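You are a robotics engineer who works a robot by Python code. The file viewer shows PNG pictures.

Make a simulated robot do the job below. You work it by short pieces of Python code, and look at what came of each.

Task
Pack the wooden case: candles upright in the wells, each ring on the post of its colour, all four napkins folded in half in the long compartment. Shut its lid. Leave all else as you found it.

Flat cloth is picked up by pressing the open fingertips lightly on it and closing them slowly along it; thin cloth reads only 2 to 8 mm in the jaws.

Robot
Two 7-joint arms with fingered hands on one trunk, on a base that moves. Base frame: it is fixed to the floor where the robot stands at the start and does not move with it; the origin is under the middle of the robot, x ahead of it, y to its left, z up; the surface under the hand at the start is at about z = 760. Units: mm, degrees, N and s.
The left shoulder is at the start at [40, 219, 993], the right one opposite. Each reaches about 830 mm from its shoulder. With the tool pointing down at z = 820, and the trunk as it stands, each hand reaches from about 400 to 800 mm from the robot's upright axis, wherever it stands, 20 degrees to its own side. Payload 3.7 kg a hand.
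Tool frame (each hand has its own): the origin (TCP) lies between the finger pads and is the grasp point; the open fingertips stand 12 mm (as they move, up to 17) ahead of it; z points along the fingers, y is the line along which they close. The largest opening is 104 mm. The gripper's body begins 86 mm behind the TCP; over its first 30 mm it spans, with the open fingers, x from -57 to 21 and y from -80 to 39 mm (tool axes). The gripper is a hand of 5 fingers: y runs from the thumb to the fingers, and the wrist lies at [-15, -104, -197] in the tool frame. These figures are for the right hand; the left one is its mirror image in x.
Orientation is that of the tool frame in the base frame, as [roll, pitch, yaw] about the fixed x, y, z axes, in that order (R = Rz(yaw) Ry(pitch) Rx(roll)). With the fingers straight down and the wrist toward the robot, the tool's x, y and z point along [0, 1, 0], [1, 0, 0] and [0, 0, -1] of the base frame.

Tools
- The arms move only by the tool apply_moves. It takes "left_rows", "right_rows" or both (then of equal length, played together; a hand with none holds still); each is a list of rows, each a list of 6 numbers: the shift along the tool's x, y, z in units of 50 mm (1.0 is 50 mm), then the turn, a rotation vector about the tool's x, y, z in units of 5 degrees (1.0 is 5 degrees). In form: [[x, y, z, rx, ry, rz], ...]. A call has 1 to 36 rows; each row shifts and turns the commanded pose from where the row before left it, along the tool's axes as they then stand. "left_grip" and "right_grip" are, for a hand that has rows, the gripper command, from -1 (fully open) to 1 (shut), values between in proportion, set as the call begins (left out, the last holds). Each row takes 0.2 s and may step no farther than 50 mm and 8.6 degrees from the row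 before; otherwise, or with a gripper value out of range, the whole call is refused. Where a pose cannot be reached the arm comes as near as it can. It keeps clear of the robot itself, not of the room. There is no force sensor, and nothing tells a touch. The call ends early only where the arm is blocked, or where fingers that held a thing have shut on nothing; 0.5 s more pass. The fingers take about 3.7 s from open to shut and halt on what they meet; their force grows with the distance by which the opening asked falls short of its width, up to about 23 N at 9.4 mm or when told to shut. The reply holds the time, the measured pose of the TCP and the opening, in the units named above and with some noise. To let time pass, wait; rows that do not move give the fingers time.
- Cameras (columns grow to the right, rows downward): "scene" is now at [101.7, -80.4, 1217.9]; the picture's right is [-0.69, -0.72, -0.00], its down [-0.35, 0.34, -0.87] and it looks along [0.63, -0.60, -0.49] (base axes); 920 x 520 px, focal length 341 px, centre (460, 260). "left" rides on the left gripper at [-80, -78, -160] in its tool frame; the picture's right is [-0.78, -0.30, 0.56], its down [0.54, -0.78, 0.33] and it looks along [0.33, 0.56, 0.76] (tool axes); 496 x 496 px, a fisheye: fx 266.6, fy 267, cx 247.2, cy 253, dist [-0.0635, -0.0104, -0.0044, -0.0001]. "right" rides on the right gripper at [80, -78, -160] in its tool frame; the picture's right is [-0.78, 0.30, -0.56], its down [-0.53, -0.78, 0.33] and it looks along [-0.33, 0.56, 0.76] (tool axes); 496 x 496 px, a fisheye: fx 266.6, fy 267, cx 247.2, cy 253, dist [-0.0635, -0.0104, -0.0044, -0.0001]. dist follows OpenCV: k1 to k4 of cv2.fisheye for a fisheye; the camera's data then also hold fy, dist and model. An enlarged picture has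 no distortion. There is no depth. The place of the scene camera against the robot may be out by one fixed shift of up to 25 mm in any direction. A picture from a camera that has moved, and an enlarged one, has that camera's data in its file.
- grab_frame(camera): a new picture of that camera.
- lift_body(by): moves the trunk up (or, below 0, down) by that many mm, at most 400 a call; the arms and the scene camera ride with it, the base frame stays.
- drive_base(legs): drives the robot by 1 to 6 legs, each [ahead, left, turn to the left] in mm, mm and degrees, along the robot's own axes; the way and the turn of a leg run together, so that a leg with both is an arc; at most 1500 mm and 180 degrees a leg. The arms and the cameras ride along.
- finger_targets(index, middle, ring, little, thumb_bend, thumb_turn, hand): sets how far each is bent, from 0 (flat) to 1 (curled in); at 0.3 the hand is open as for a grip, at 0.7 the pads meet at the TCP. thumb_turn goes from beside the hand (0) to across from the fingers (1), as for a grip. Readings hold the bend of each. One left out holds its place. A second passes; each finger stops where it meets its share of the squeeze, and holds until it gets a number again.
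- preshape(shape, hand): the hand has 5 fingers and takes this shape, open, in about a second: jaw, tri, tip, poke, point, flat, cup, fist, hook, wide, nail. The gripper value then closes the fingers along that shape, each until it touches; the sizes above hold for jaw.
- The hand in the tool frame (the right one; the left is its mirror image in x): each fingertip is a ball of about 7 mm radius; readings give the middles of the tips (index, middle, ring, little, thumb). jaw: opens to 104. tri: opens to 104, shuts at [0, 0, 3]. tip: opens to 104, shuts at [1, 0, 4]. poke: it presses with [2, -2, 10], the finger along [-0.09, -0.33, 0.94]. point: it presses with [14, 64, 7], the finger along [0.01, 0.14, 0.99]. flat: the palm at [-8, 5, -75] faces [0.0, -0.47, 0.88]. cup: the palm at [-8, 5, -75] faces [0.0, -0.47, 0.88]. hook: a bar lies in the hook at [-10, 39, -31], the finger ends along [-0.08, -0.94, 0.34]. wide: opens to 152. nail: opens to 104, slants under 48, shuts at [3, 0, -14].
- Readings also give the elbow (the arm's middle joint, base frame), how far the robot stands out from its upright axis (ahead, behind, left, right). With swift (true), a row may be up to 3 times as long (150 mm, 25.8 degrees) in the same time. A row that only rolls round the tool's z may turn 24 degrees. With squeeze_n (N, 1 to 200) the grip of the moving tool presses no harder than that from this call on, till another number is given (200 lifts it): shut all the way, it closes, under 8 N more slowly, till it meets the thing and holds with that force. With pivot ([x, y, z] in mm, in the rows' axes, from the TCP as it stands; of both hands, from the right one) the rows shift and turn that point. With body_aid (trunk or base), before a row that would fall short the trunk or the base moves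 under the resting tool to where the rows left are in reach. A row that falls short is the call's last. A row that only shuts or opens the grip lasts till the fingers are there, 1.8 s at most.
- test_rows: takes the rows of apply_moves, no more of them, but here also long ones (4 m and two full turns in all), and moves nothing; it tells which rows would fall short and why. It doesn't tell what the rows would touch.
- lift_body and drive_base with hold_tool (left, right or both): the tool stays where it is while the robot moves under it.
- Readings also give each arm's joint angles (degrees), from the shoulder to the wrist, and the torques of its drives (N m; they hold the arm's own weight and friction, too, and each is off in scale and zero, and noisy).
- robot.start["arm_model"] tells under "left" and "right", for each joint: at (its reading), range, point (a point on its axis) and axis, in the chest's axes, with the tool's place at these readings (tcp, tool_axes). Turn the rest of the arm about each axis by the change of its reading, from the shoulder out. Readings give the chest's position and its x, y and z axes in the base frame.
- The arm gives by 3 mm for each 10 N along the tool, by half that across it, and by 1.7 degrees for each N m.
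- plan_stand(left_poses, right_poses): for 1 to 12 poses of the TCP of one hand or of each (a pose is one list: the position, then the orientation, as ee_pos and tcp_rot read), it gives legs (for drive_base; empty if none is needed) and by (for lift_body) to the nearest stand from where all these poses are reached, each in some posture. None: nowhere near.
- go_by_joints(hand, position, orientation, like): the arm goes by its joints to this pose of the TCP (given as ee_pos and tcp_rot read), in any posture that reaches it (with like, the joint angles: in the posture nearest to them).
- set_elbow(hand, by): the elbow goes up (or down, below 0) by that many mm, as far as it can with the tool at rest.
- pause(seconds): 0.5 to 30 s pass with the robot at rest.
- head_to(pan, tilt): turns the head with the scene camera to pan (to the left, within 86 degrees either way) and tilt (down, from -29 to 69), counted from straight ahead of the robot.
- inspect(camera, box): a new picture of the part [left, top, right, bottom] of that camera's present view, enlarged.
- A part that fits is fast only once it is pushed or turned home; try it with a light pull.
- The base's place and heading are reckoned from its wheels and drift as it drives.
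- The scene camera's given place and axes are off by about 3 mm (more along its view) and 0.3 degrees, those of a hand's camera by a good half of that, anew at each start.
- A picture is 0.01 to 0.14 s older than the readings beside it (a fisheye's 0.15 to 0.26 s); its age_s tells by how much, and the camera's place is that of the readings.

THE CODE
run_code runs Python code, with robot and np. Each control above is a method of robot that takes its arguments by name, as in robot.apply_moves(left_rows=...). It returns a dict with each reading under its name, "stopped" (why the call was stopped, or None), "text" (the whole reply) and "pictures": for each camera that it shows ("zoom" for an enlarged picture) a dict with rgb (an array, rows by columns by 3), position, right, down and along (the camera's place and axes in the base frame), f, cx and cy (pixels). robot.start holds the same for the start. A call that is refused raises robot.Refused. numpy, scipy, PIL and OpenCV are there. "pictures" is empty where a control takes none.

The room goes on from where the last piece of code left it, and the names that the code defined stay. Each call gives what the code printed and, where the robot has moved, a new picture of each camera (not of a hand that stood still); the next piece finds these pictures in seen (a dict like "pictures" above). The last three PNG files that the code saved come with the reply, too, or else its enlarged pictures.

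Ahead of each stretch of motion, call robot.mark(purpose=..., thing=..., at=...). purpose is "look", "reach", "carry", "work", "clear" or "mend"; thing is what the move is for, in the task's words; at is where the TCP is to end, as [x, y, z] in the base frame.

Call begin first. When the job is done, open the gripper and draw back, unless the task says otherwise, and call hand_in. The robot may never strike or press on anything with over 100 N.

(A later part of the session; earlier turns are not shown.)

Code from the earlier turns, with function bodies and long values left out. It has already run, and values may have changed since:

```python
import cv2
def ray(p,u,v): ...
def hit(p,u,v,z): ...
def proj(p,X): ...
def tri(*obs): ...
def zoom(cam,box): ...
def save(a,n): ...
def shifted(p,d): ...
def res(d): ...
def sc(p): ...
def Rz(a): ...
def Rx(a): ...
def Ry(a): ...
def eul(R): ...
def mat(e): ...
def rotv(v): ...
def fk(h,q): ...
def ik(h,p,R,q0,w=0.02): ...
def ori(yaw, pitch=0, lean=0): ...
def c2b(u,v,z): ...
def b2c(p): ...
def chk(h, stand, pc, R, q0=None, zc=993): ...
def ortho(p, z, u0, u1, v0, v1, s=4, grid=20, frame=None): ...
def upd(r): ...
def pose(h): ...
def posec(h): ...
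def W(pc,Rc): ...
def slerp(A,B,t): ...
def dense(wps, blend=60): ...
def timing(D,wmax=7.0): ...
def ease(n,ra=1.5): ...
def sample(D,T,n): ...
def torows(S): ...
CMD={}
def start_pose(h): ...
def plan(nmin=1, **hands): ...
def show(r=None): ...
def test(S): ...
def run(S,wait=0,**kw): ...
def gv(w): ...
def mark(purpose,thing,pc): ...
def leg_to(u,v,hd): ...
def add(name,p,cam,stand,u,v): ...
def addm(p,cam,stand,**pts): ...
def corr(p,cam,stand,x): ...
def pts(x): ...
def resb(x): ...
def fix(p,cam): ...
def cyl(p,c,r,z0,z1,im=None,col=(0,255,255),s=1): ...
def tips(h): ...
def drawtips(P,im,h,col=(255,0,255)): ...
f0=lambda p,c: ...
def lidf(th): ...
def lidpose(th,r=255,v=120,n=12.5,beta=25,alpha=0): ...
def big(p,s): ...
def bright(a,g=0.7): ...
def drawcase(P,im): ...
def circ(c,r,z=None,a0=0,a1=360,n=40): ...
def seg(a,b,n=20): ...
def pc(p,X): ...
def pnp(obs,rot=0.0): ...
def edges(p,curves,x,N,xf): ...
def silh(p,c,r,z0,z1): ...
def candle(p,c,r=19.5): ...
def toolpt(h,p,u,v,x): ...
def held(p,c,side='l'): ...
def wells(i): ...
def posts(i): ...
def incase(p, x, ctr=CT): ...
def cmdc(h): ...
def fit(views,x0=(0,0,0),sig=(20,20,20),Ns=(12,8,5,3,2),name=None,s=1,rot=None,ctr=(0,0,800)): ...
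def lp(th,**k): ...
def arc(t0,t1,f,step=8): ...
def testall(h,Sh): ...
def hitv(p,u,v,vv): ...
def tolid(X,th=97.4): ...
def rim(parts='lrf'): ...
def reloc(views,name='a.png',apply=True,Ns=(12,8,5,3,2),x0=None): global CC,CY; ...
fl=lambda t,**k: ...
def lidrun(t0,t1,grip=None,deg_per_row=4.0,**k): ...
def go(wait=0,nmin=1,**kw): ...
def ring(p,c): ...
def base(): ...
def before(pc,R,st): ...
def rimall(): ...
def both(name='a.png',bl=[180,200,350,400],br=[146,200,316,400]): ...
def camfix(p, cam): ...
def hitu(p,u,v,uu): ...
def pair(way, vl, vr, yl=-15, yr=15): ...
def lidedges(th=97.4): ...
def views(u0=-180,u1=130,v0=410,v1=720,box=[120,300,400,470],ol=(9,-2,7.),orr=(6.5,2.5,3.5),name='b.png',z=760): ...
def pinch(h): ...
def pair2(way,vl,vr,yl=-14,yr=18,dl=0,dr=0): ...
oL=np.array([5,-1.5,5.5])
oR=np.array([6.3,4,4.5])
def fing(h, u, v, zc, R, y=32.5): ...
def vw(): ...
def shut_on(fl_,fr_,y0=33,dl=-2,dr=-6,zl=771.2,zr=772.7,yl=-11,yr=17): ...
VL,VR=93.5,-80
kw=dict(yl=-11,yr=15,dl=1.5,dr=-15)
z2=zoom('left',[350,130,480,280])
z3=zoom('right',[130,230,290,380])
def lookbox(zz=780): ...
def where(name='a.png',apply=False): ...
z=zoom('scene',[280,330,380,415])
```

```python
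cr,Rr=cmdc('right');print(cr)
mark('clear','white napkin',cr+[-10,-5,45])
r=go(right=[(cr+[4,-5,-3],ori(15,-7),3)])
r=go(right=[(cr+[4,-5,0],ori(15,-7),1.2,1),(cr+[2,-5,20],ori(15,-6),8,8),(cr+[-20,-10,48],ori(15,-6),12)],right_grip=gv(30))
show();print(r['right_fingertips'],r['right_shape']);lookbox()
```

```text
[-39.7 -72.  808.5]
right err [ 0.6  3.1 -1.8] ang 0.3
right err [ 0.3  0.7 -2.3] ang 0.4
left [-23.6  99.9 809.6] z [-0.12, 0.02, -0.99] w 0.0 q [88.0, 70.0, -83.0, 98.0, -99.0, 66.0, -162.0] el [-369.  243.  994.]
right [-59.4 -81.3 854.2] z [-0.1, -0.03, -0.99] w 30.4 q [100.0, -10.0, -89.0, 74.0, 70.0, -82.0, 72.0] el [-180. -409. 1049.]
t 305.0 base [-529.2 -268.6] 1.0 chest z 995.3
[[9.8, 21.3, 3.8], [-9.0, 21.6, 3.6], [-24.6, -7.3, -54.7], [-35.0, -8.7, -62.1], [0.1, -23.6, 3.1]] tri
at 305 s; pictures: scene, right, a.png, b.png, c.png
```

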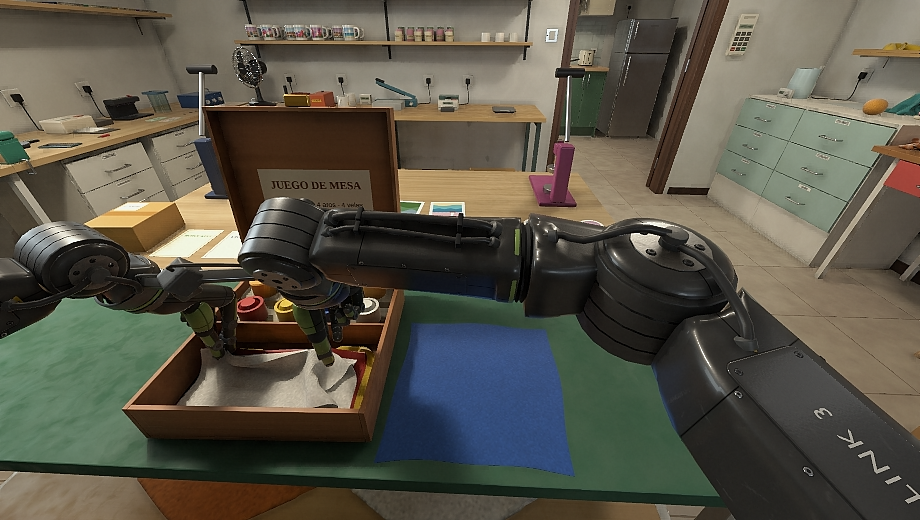

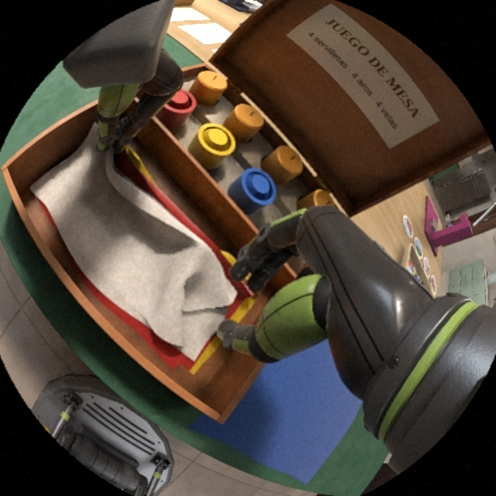

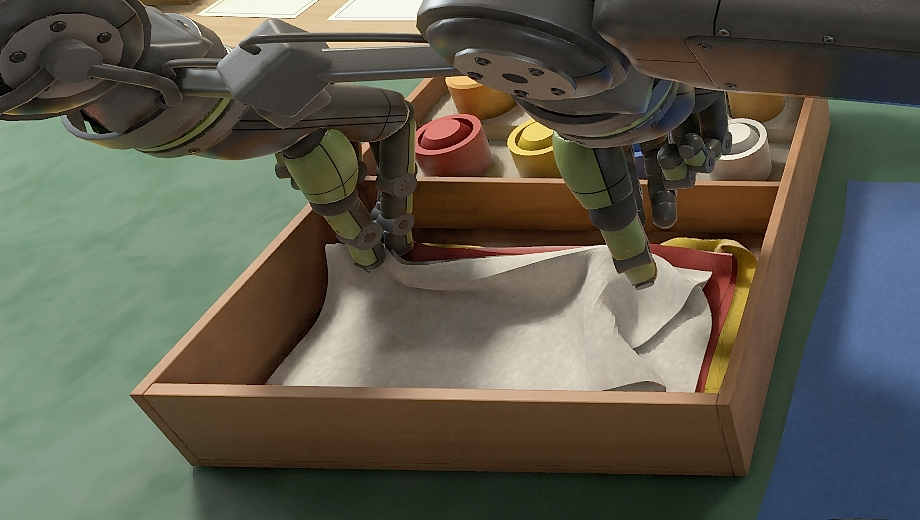

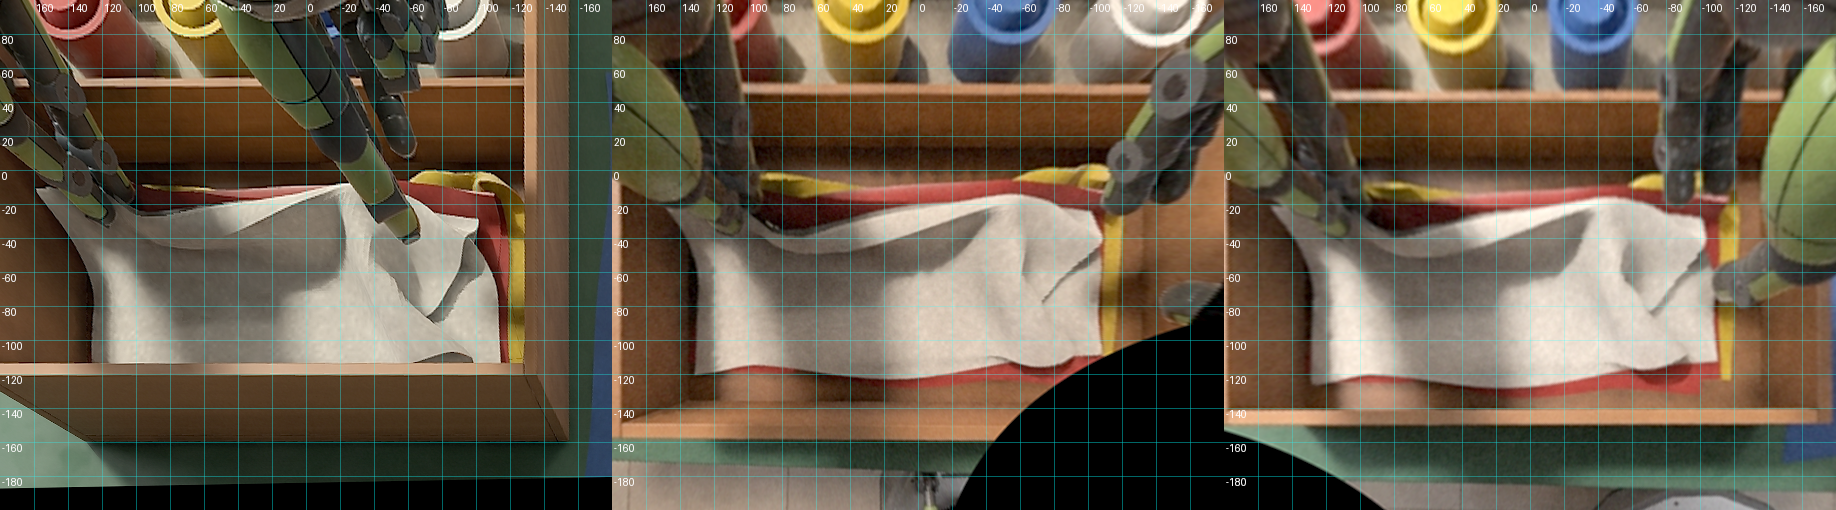

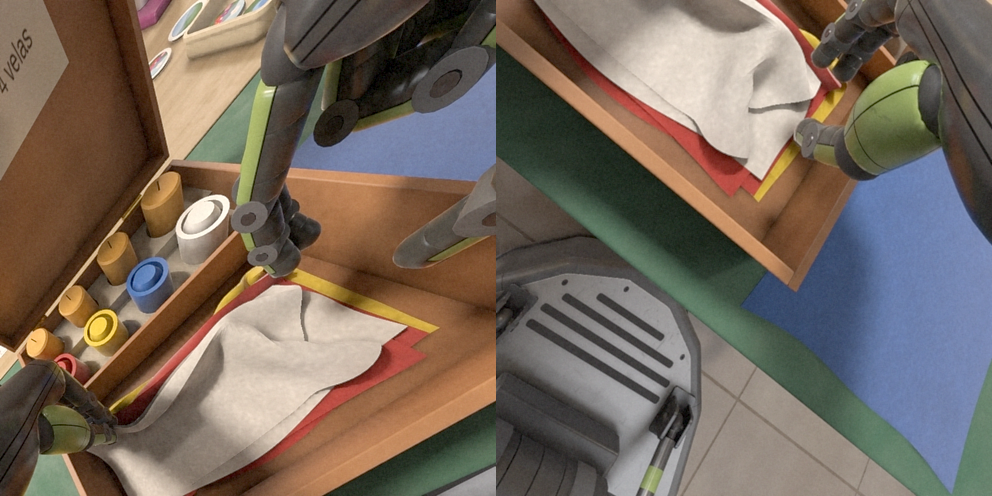

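```python
zS=zoom('scene',[275,345,375,415]);zL=zoom('left',[385,190,485,290]);zR=zoom('right',[125,260,235,385])
save(bright(zS['rgb']),'a.png');save(np.hstack([cv2.resize(bright(q['rgb']),None,fx=1.8,fy=1.8,interpolation=cv2.INTER_CUBIC) for q in(zL,zR)]),'b.png')
```

```text
at 305 s; pictures: a.png, b.png
```

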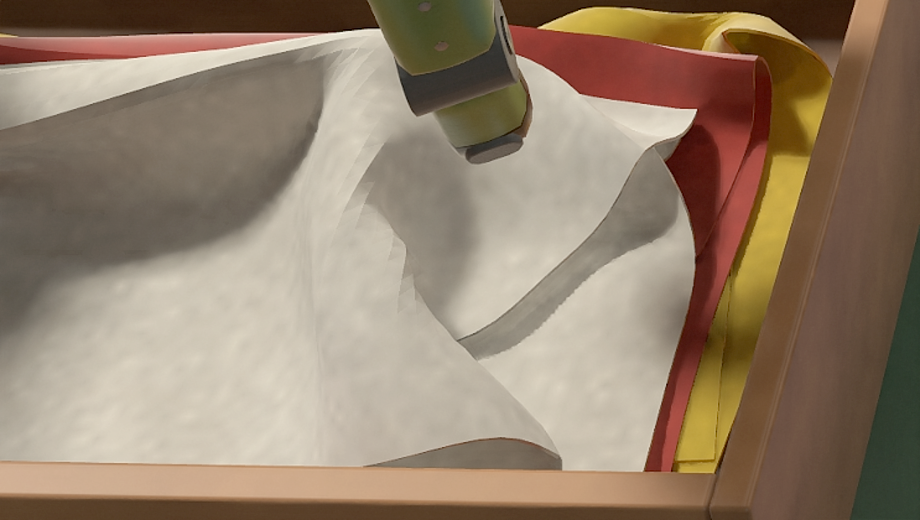

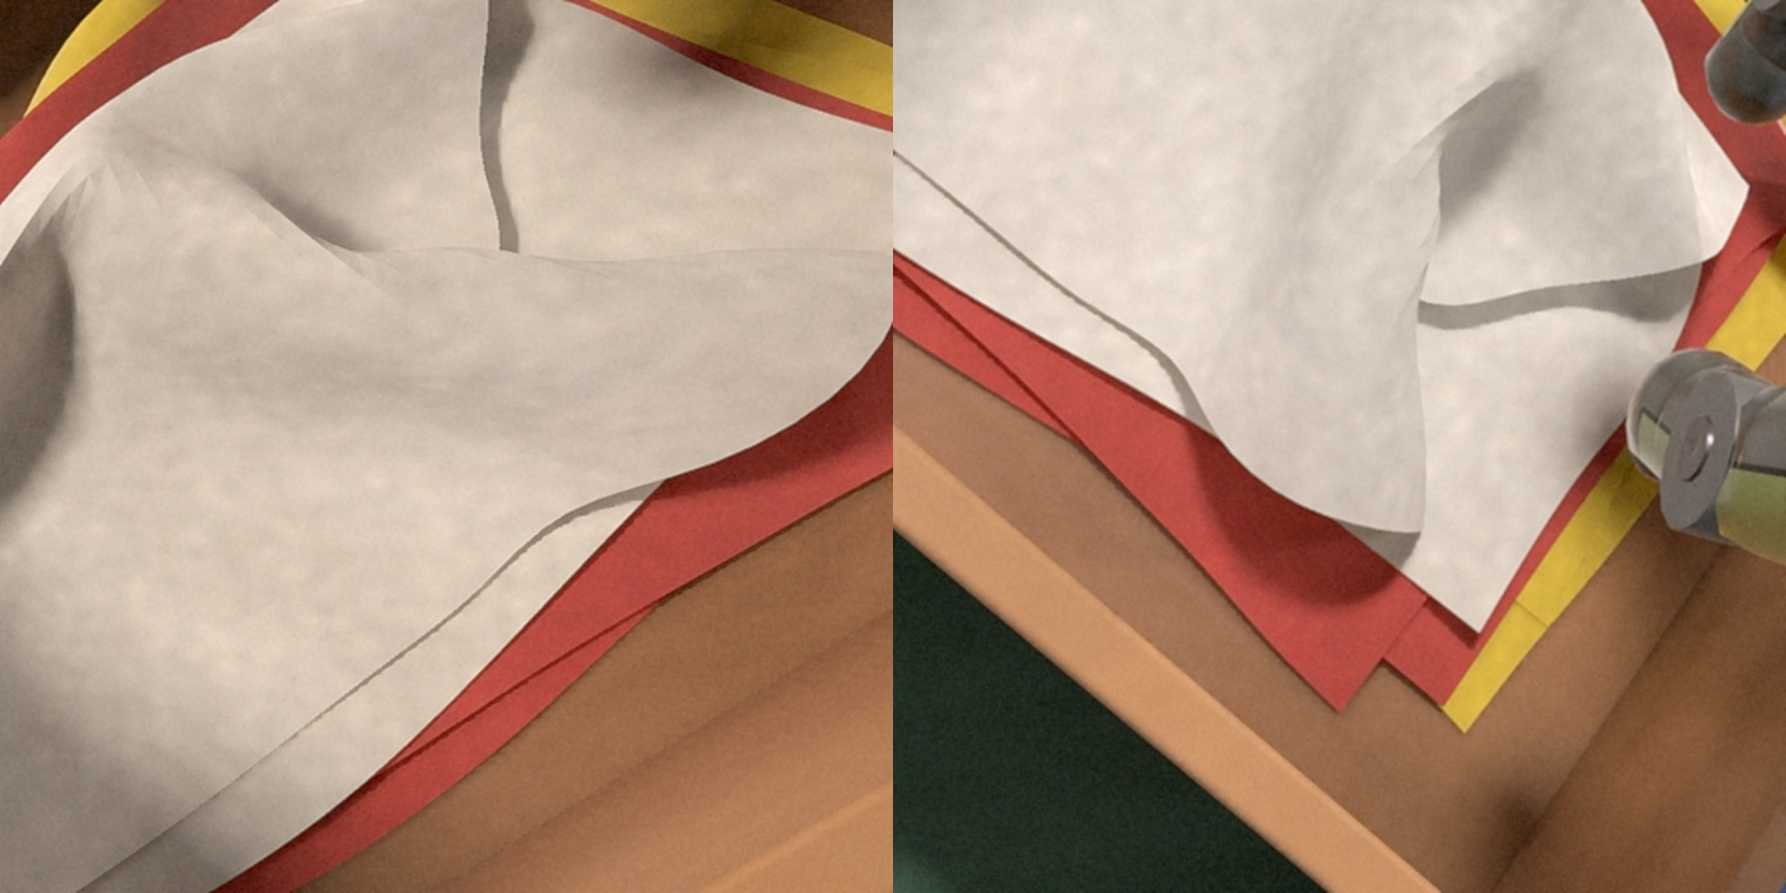

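```python
zL2=zoom('left',[430,205,496,290]);save(cv2.resize(bright(zL2['rgb']),None,fx=1.8,fy=1.8,interpolation=cv2.INTER_CUBIC),'b.png')
S_=camfix(zS,'s');R_=incase(zR,oR);L_=incase(zL,oL)
def T(*o):
    X,e=tri(*o);return np.round(b2c(X),1).tolist(),e
rr=lambda x,y:((x-893)/1.8,y/1.8);ll=lambda x,y:(x/1.8,y/1.8)
print('curl end',T((S_,560,455),(R_,*rr(1424,533))))
print('edge under crest',T((S_,457,341),(R_,*rr(1420,301))),T((L_,*ll(500,250)),(R_,*rr(1420,301))))
print('fold end',T((S_,696,109),(R_,*rr(1749,186))))
print('near crest end',T((S_,650,147),(R_,*rr(1703,260))))
print('edge kink',T((L_,*ll(555,522)),(R_,*rr(1165,355))))
for z in(770,774,778): print(z,'bottom corner',b2c(hit(R_,*rr(1480,633),z)),'red',b2c(hit(R_,*rr(1340,712),z)))
for u in(-105,-110,-115,-120): print(u,'arch top',hitu(S_,500,438,u))
for z in(780,785,790): print(z,'edge',b2c(hit(R_,*rr(1300,500),z)),b2c(hit(R_,*rr(1424,533),z)),b2c(hit(L_,*ll(830,395),z)))
```

```text
curl end ([-106.4, -95.9, 774.3], [0.2, 0.2])
edge under crest ([-83.5, -69.9, 777.7], [1.2, 1.2]) ([-79.6, -71.9, 777.4], [2.8, 2.8])
fold end ([-28.0, -101.2, 779.4], [0.2, 0.2])
near crest end ([-49.0, -99.1, 791.6], [0.4, 0.4])
edge kink ([-110.6, -49.7, 765.3], [0.5, 0.5])
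770 bottom corner [-110.7 -114.8  770. ] red [-131.3 -104.6  770. ]
774 bottom corner [-111.2 -113.3  774. ] red [-131.6 -103.3  774. ]
778 bottom corner [-111.8 -111.8  778. ] red [-131.8 -101.9  778. ]
-105 arch top [-105.   -84.5  776.9]
-110 arch top [-110.   -87.7  784.3]
-115 arch top [-115.   -90.9  791.8]
-120 arch top [-120.   -94.   799.2]
780 edge [-115.2  -76.6  780. ] [-107.2  -94.3  780. ] [-115.4  -74.5  780. ]
785 edge [-115.9  -75.5  785. ] [-108.   -92.8  785. ] [-115.1  -71.7  785. ]
790 edge [-116.5  -74.3  790. ] [-108.8  -91.3  790. ] [-114.7  -68.9  790. ]
at 305 s; pictures: b.png
```

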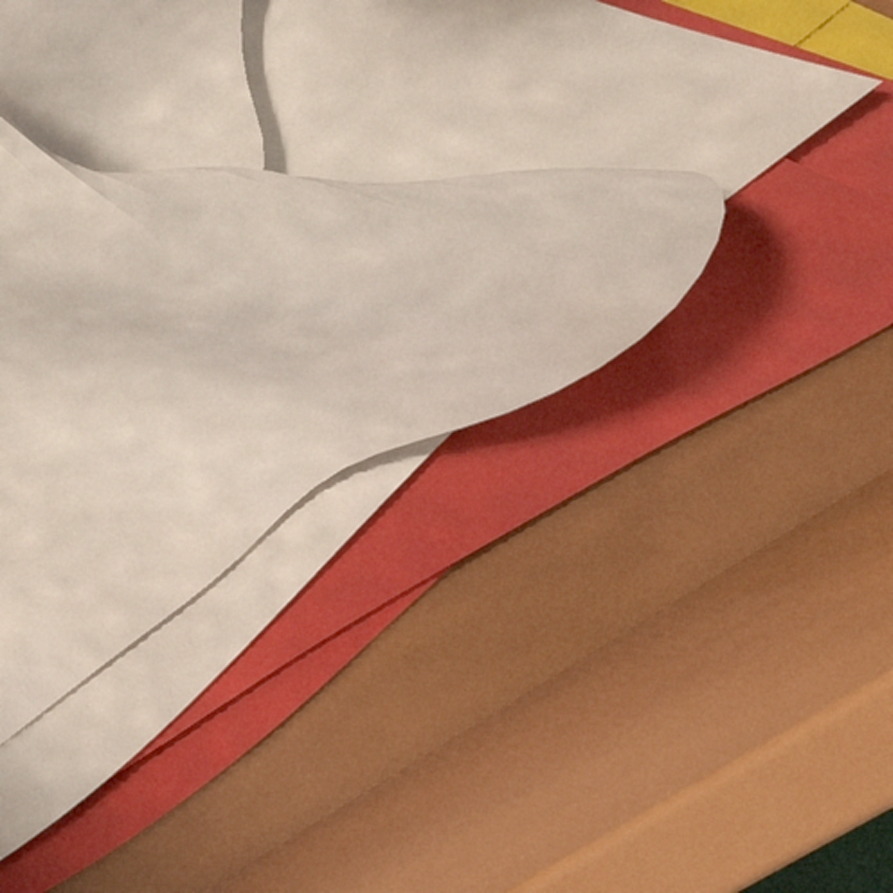

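```python
cl,Rl=cmdc('left');print(cl)
mark('carry','white napkin',(-14,97,805))
r=go(left=[((-15,97,805.5),ori(-11,-9),4)])
show();where();lookbox()
```

```text
[-24.5  96.  809.5]
left err [ 1.7  2.3 -0.7] ang 0.4
left [-13.3  99.3 804.8] z [-0.16, 0.02, -0.99] w 0.0 q [88.0, 67.0, -83.0, 94.0, -98.0, 68.0, -164.0] el [-354.  235.  994.]
right [-59.3 -81.7 854.3] z [-0.1, -0.03, -0.99] w 30.4 q [100.0, -10.0, -89.0, 74.0, 70.0, -82.0, 72.0] el [-180. -409. 1049.]
t 307.1 base [-529.2 -268.6] 1.0 chest z 995.5
reloc [-0.5, 1.55, 0.11, -0.07, -0.02, -0.02] 0.38
at 307 s; pictures: scene, left, a.png, b.png, c.png
```

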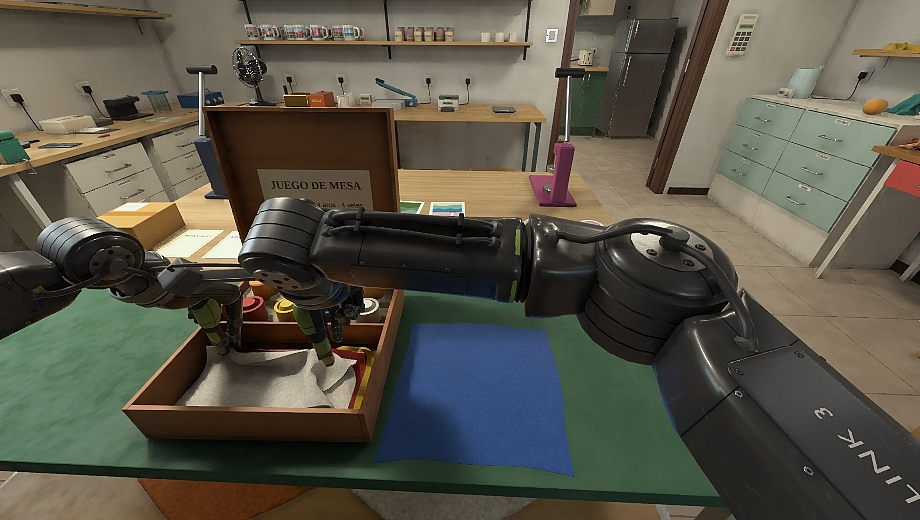

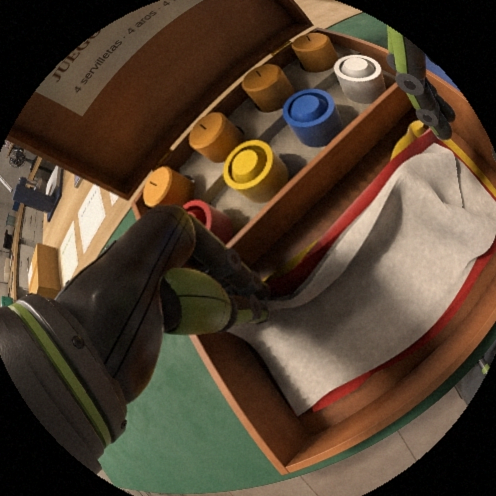

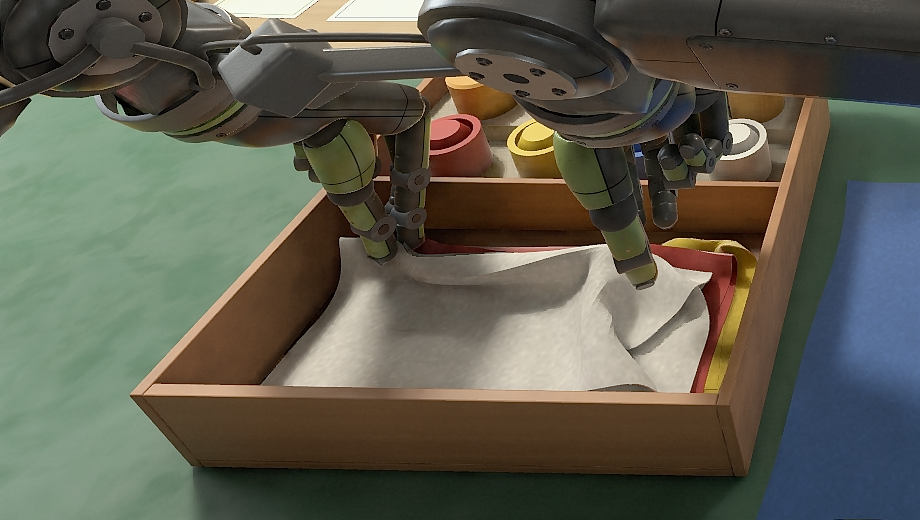

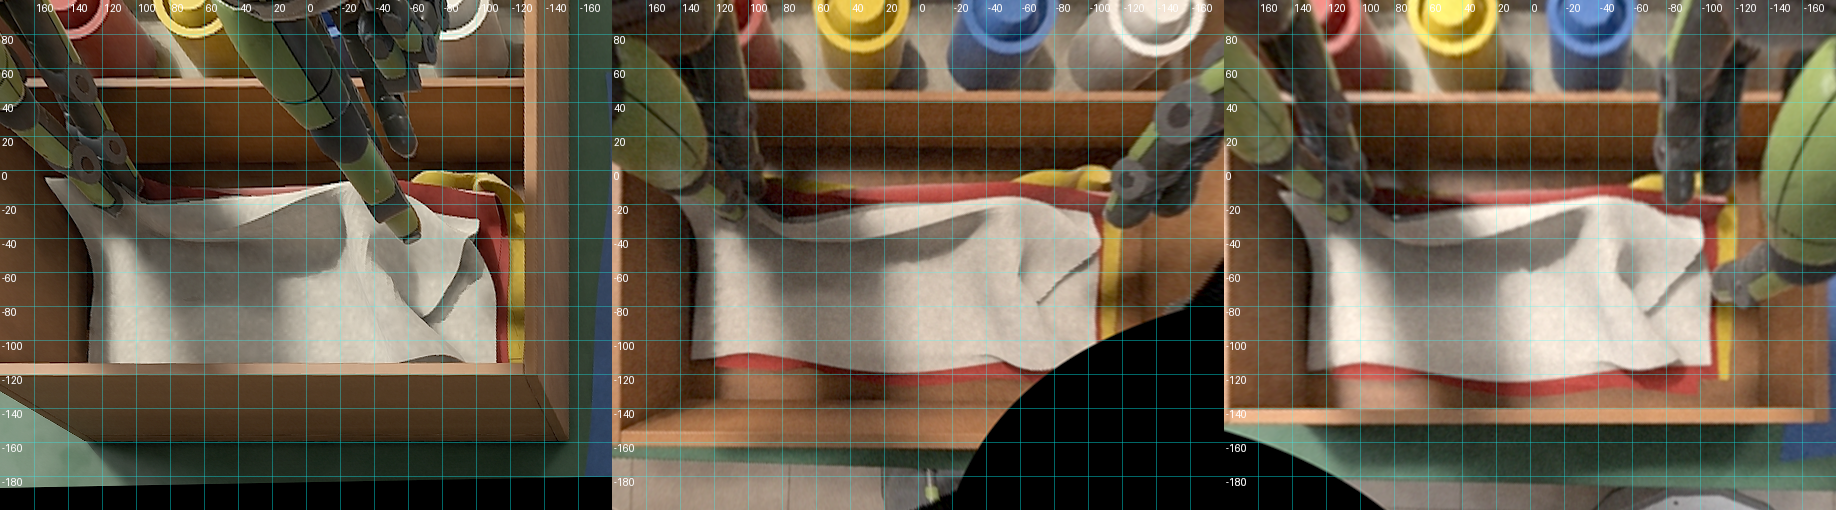

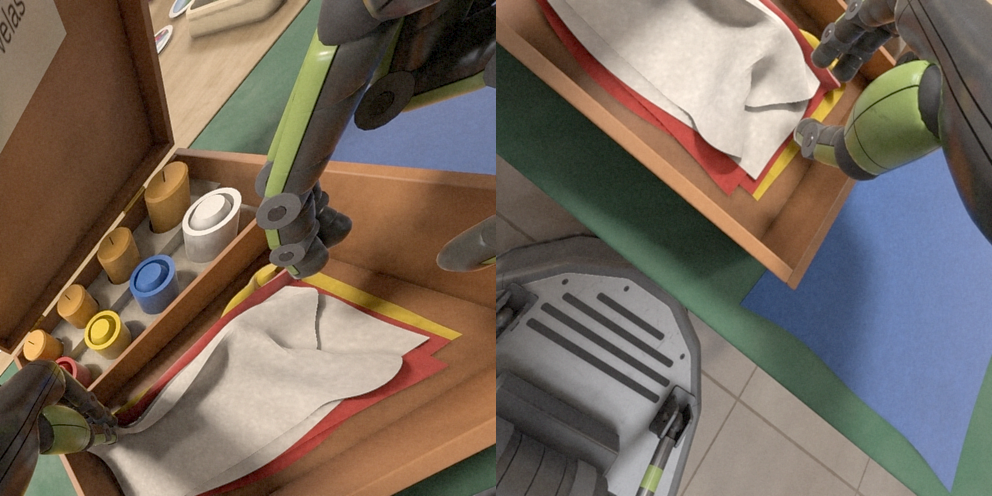

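```python
mark('clear','white napkin',(-25,97,850))
r=upd(robot.finger_targets(index=.62,middle=.63,thumb_bend=.67,hand='left'));print(r['left_fingertips'])
r=go(left=[((-15,97,825),ori(-11,-8),7,8),((-25,97,852),ori(-11,-6),12)])
show();print(r['left_fingertips']);where();lookbox()
```

```text
[[-5.7, 5.2, 4.8], [11.3, 10.9, 1.0], [25.0, -4.5, -65.9], [37.4, -4.4, -71.3], [2.4, -11.3, 2.7]]
left err [0.6 2.7 0.6] ang 0.2
left [-24.4  99.7 852.6] z [-0.11, 0.02, -0.99] w 4.0 q [94.0, 70.0, -83.0, 98.0, -96.0, 71.0, -163.0] el [-369.  242. 1008.]
right [-58.6 -81.6 854.1] z [-0.1, -0.03, -0.99] w 30.4 q [100.0, -10.0, -89.0, 74.0, 70.0, -82.0, 72.0] el [-180. -409. 1049.]
t 310.4 base [-529.2 -268.6] 1.0 chest z 994.9
[[-5.7, 5.2, 4.8], [12.4, 14.7, 2.6], [25.0, -4.5, -65.9], [37.4, -4.4, -71.3], [2.4, -11.3, 2.7]]
reloc [4.83, 3.33, 0.19, -0.06, -0.01, -2.42] 0.34
at 310 s; pictures: scene, left, a.png, b.png, c.png
```

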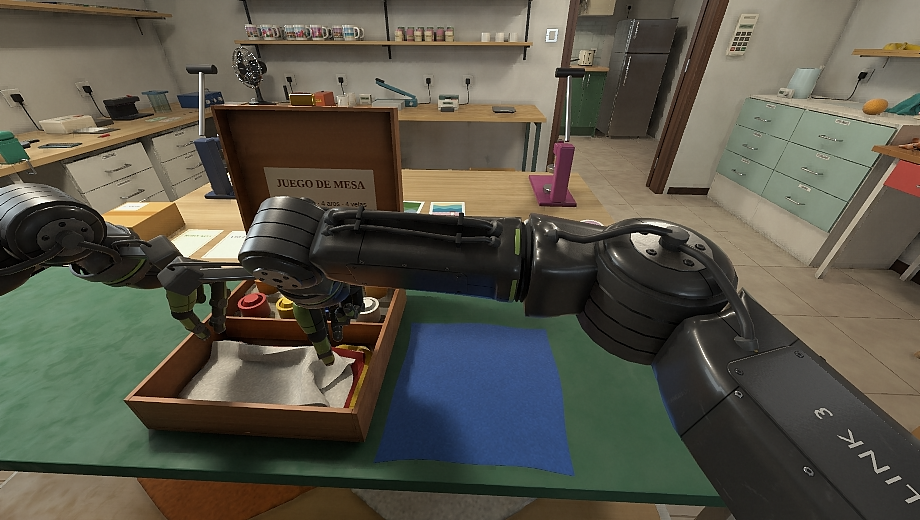

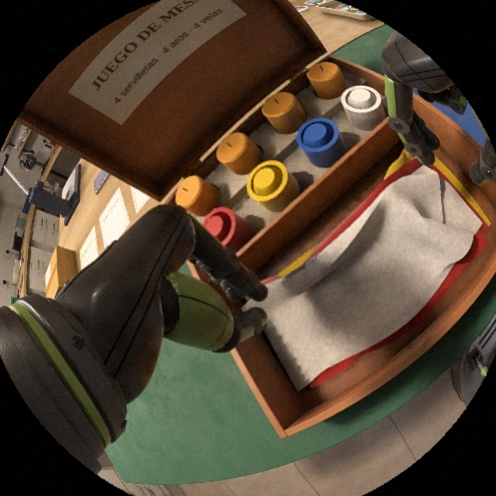

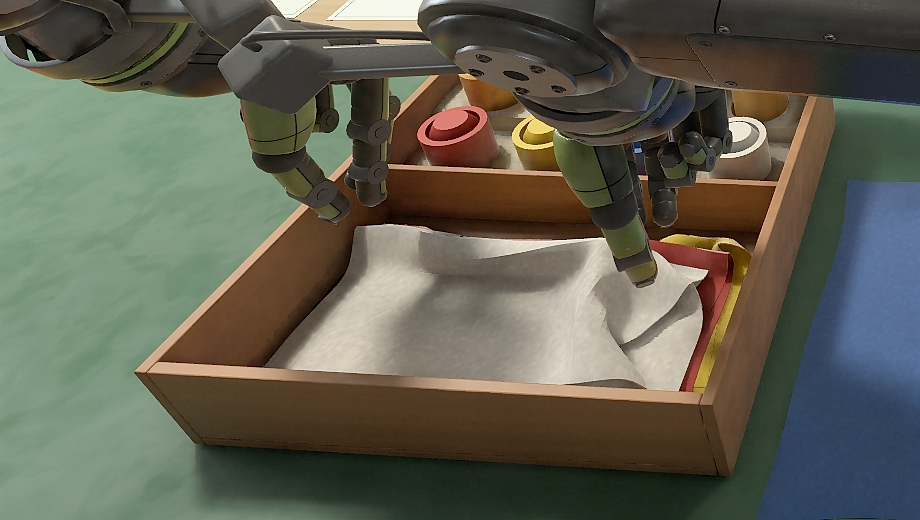

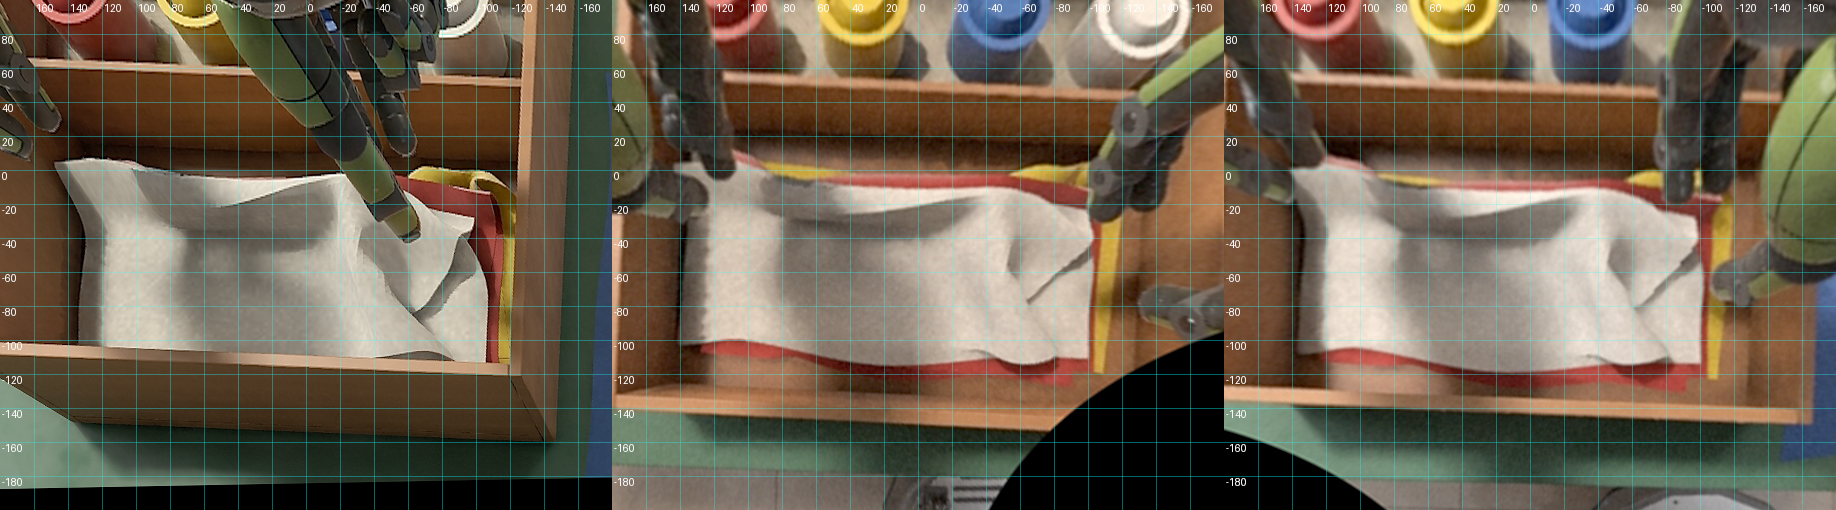

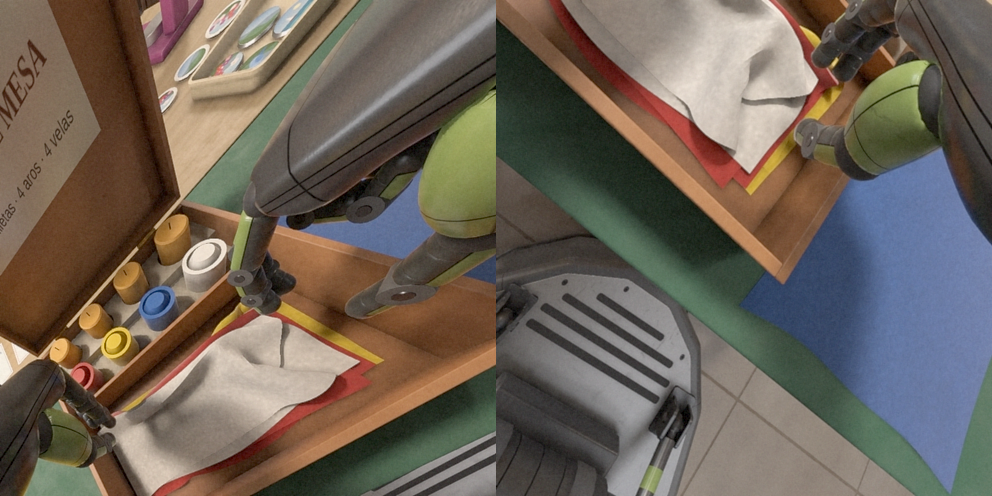

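```python
x=where(apply=True);CMD.pop('xx',None)
zS=zoom('scene',[270,345,370,415]);zL=zoom('left',[405,190,496,300]);zR=zoom('right',[125,260,235,385])
save(bright(zS['rgb']),'a.png');save(np.hstack([cv2.resize(bright(q['rgb']),None,fx=1.8,fy=1.8,interpolation=cv2.INTER_CUBIC) for q in(zL,zR)]),'b.png')
S_=camfix(zS,'s');R_=incase(zR,oR);L_=incase(zL,oL)
save(np.hstack([bright(ortho(p,780,-140,0,-140,-20,5,grid=10)) for p in(S_,L_,R_)]),'c.png');show()
```

```text
reloc [4.83, 3.33, 0.2, -0.06, -0.01, -2.42] 0.35
left [-34.1  95.2 852.6] z [-0.11, 0.02, -0.99] w 4.0 q [94.0, 70.0, -83.0, 98.0, -96.0, 71.0, -163.0] el [-384.  223. 1008.]
right [-60.6 -87.4 854.1] z [-0.1, -0.04, -0.99] w 30.4 q [100.0, -10.0, -89.0, 74.0, 70.0, -82.0, 72.0] el [-168. -420. 1049.]
t 310.4 base [-522.9 -294.1] 3.4 chest z 994.9
at 310 s; pictures: a.png, b.png, c.png
```

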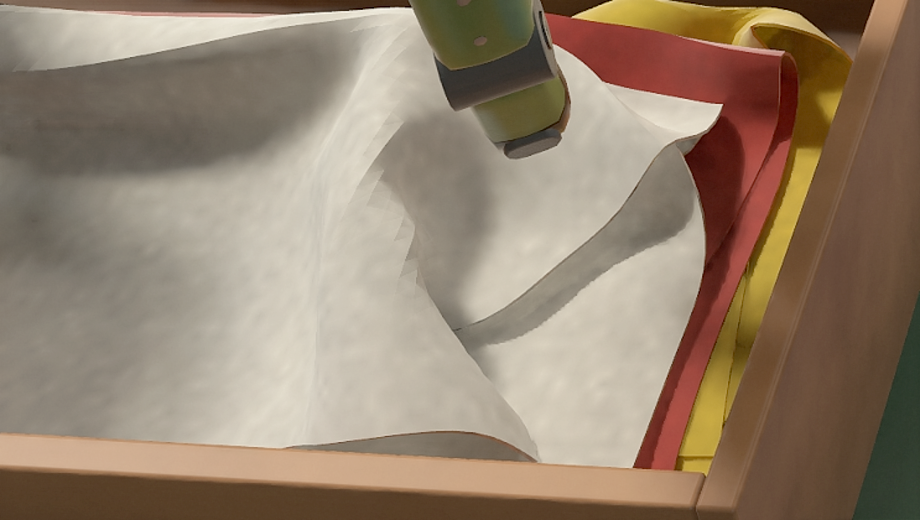

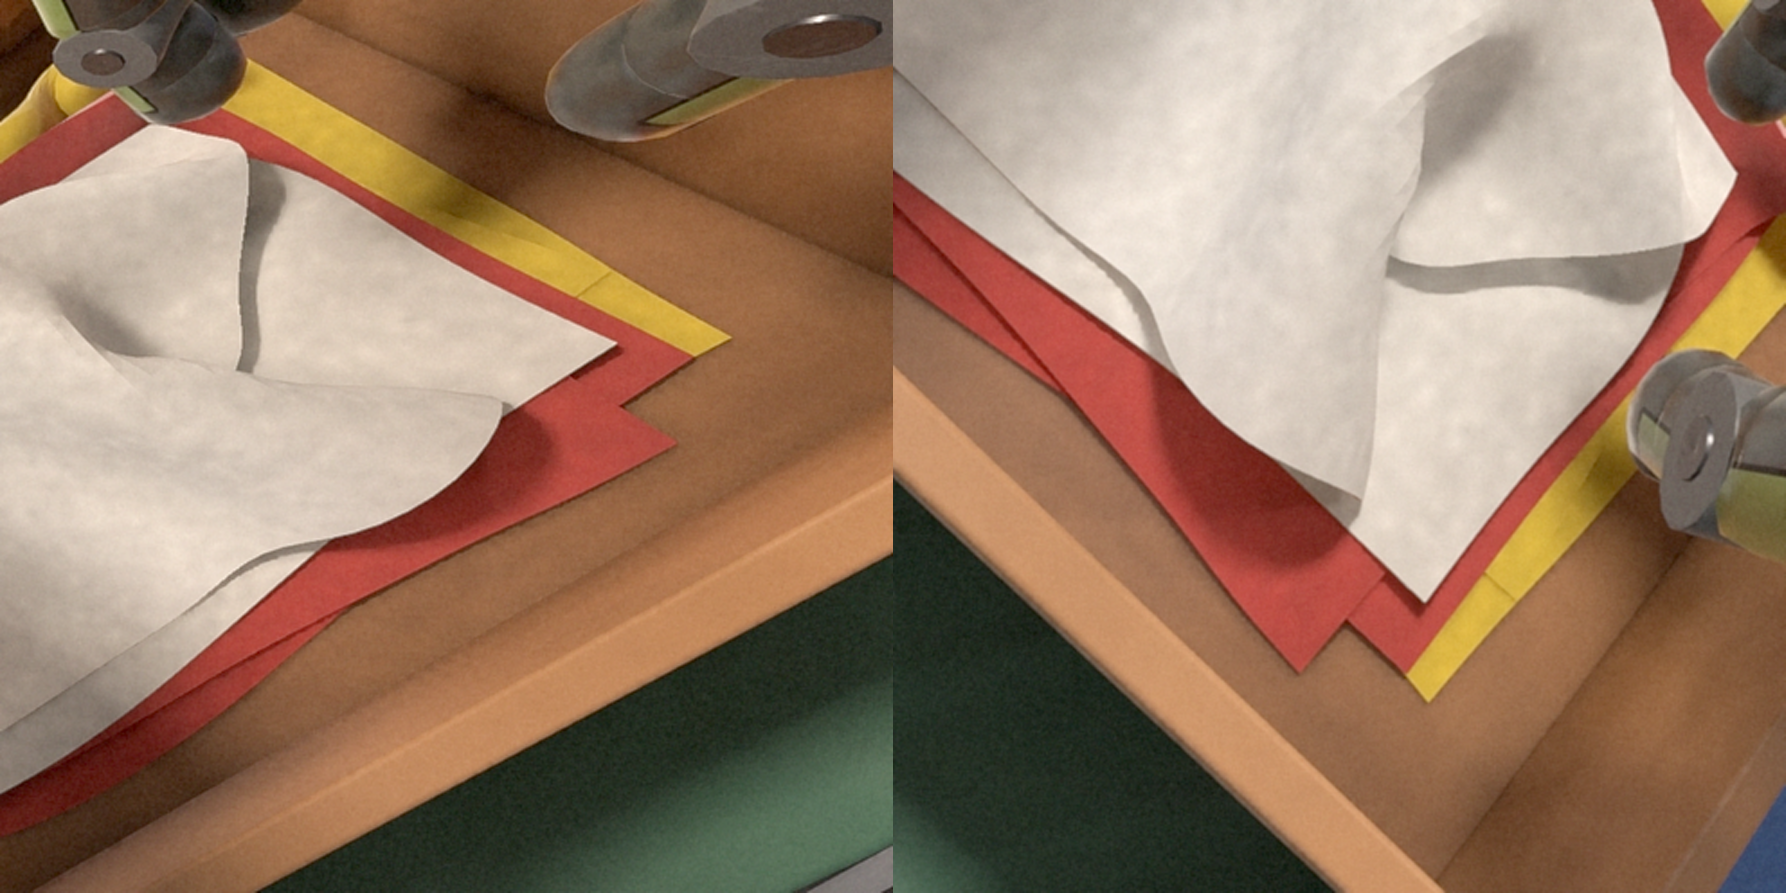

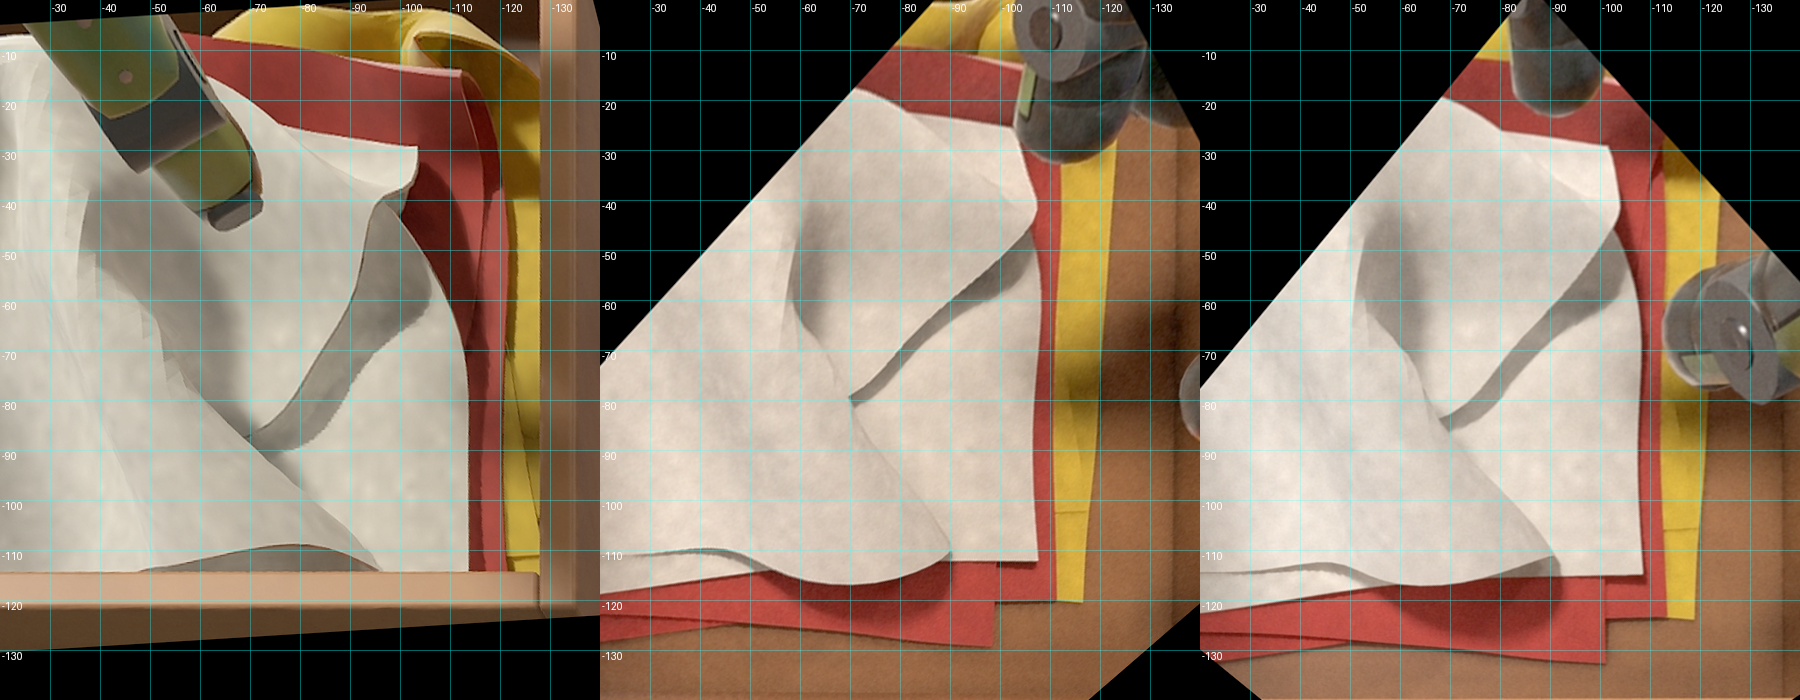

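```python
RA=ori(103,0,8)
def tipat(h,c,R,t=(0,0,3.8)): return np.array(c,float)+(oL if h=='left' else oR)-R@np.array(t)
pA=tipat('right',(-100,-69,781),RA);print(pA)
mark('mend','white napkin',pA)
r=go(right=[(pA+[8,-4,62],ori(70,0,5),14,25),(pA+[2,0,20],RA,8)],right_grip=gv(34),squeeze_n=16)
show();print(r['right_fingertips'])
zS=zoom('scene',[270,345,370,415]);zL=zoom('left',[405,190,496,300]);zR=zoom('right',[150,220,290,380])
save(bright(zS['rgb']),'a.png');save(np.hstack([bright(q['rgb']) for q in(zL,zR)]),'b.png')
S_=camfix(zS,'s');R_=incase(zR,oR);L_=incase(zL,oL)
save(np.hstack([bright(ortho(p,780,-140,0,-140,-20,5,grid=10)) for p in(S_,L_,R_)]),'c.png')
```

```text
[-93.2 -64.9 789.3]
right err [ 1.   0.5 -2.4] ang 0.3
left [-33.8  95.  852.2] z [-0.11, 0.02, -0.99] w 4.0 q [94.0, 70.0, -84.0, 98.0, -96.0, 71.0, -163.0] el [-384.  223. 1009.]
right [-90.2 -64.4 806.9] z [-0.14, -0.04, -0.99] w 33.2 q [88.0, -10.0, -85.0, 52.0, 115.0, -68.0, -40.0] el [-165. -416.  989.]
t 313.9 base [-522.9 -294.1] 3.4 chest z 996.4
[[8.3, 23.9, 4.2], [-8.5, 23.7, 3.0], [-24.6, -7.3, -54.7], [-35.0, -8.7, -62.1], [0.2, -24.4, 2.8]]
at 314 s; pictures: scene, right, a.png, b.png, c.png
```

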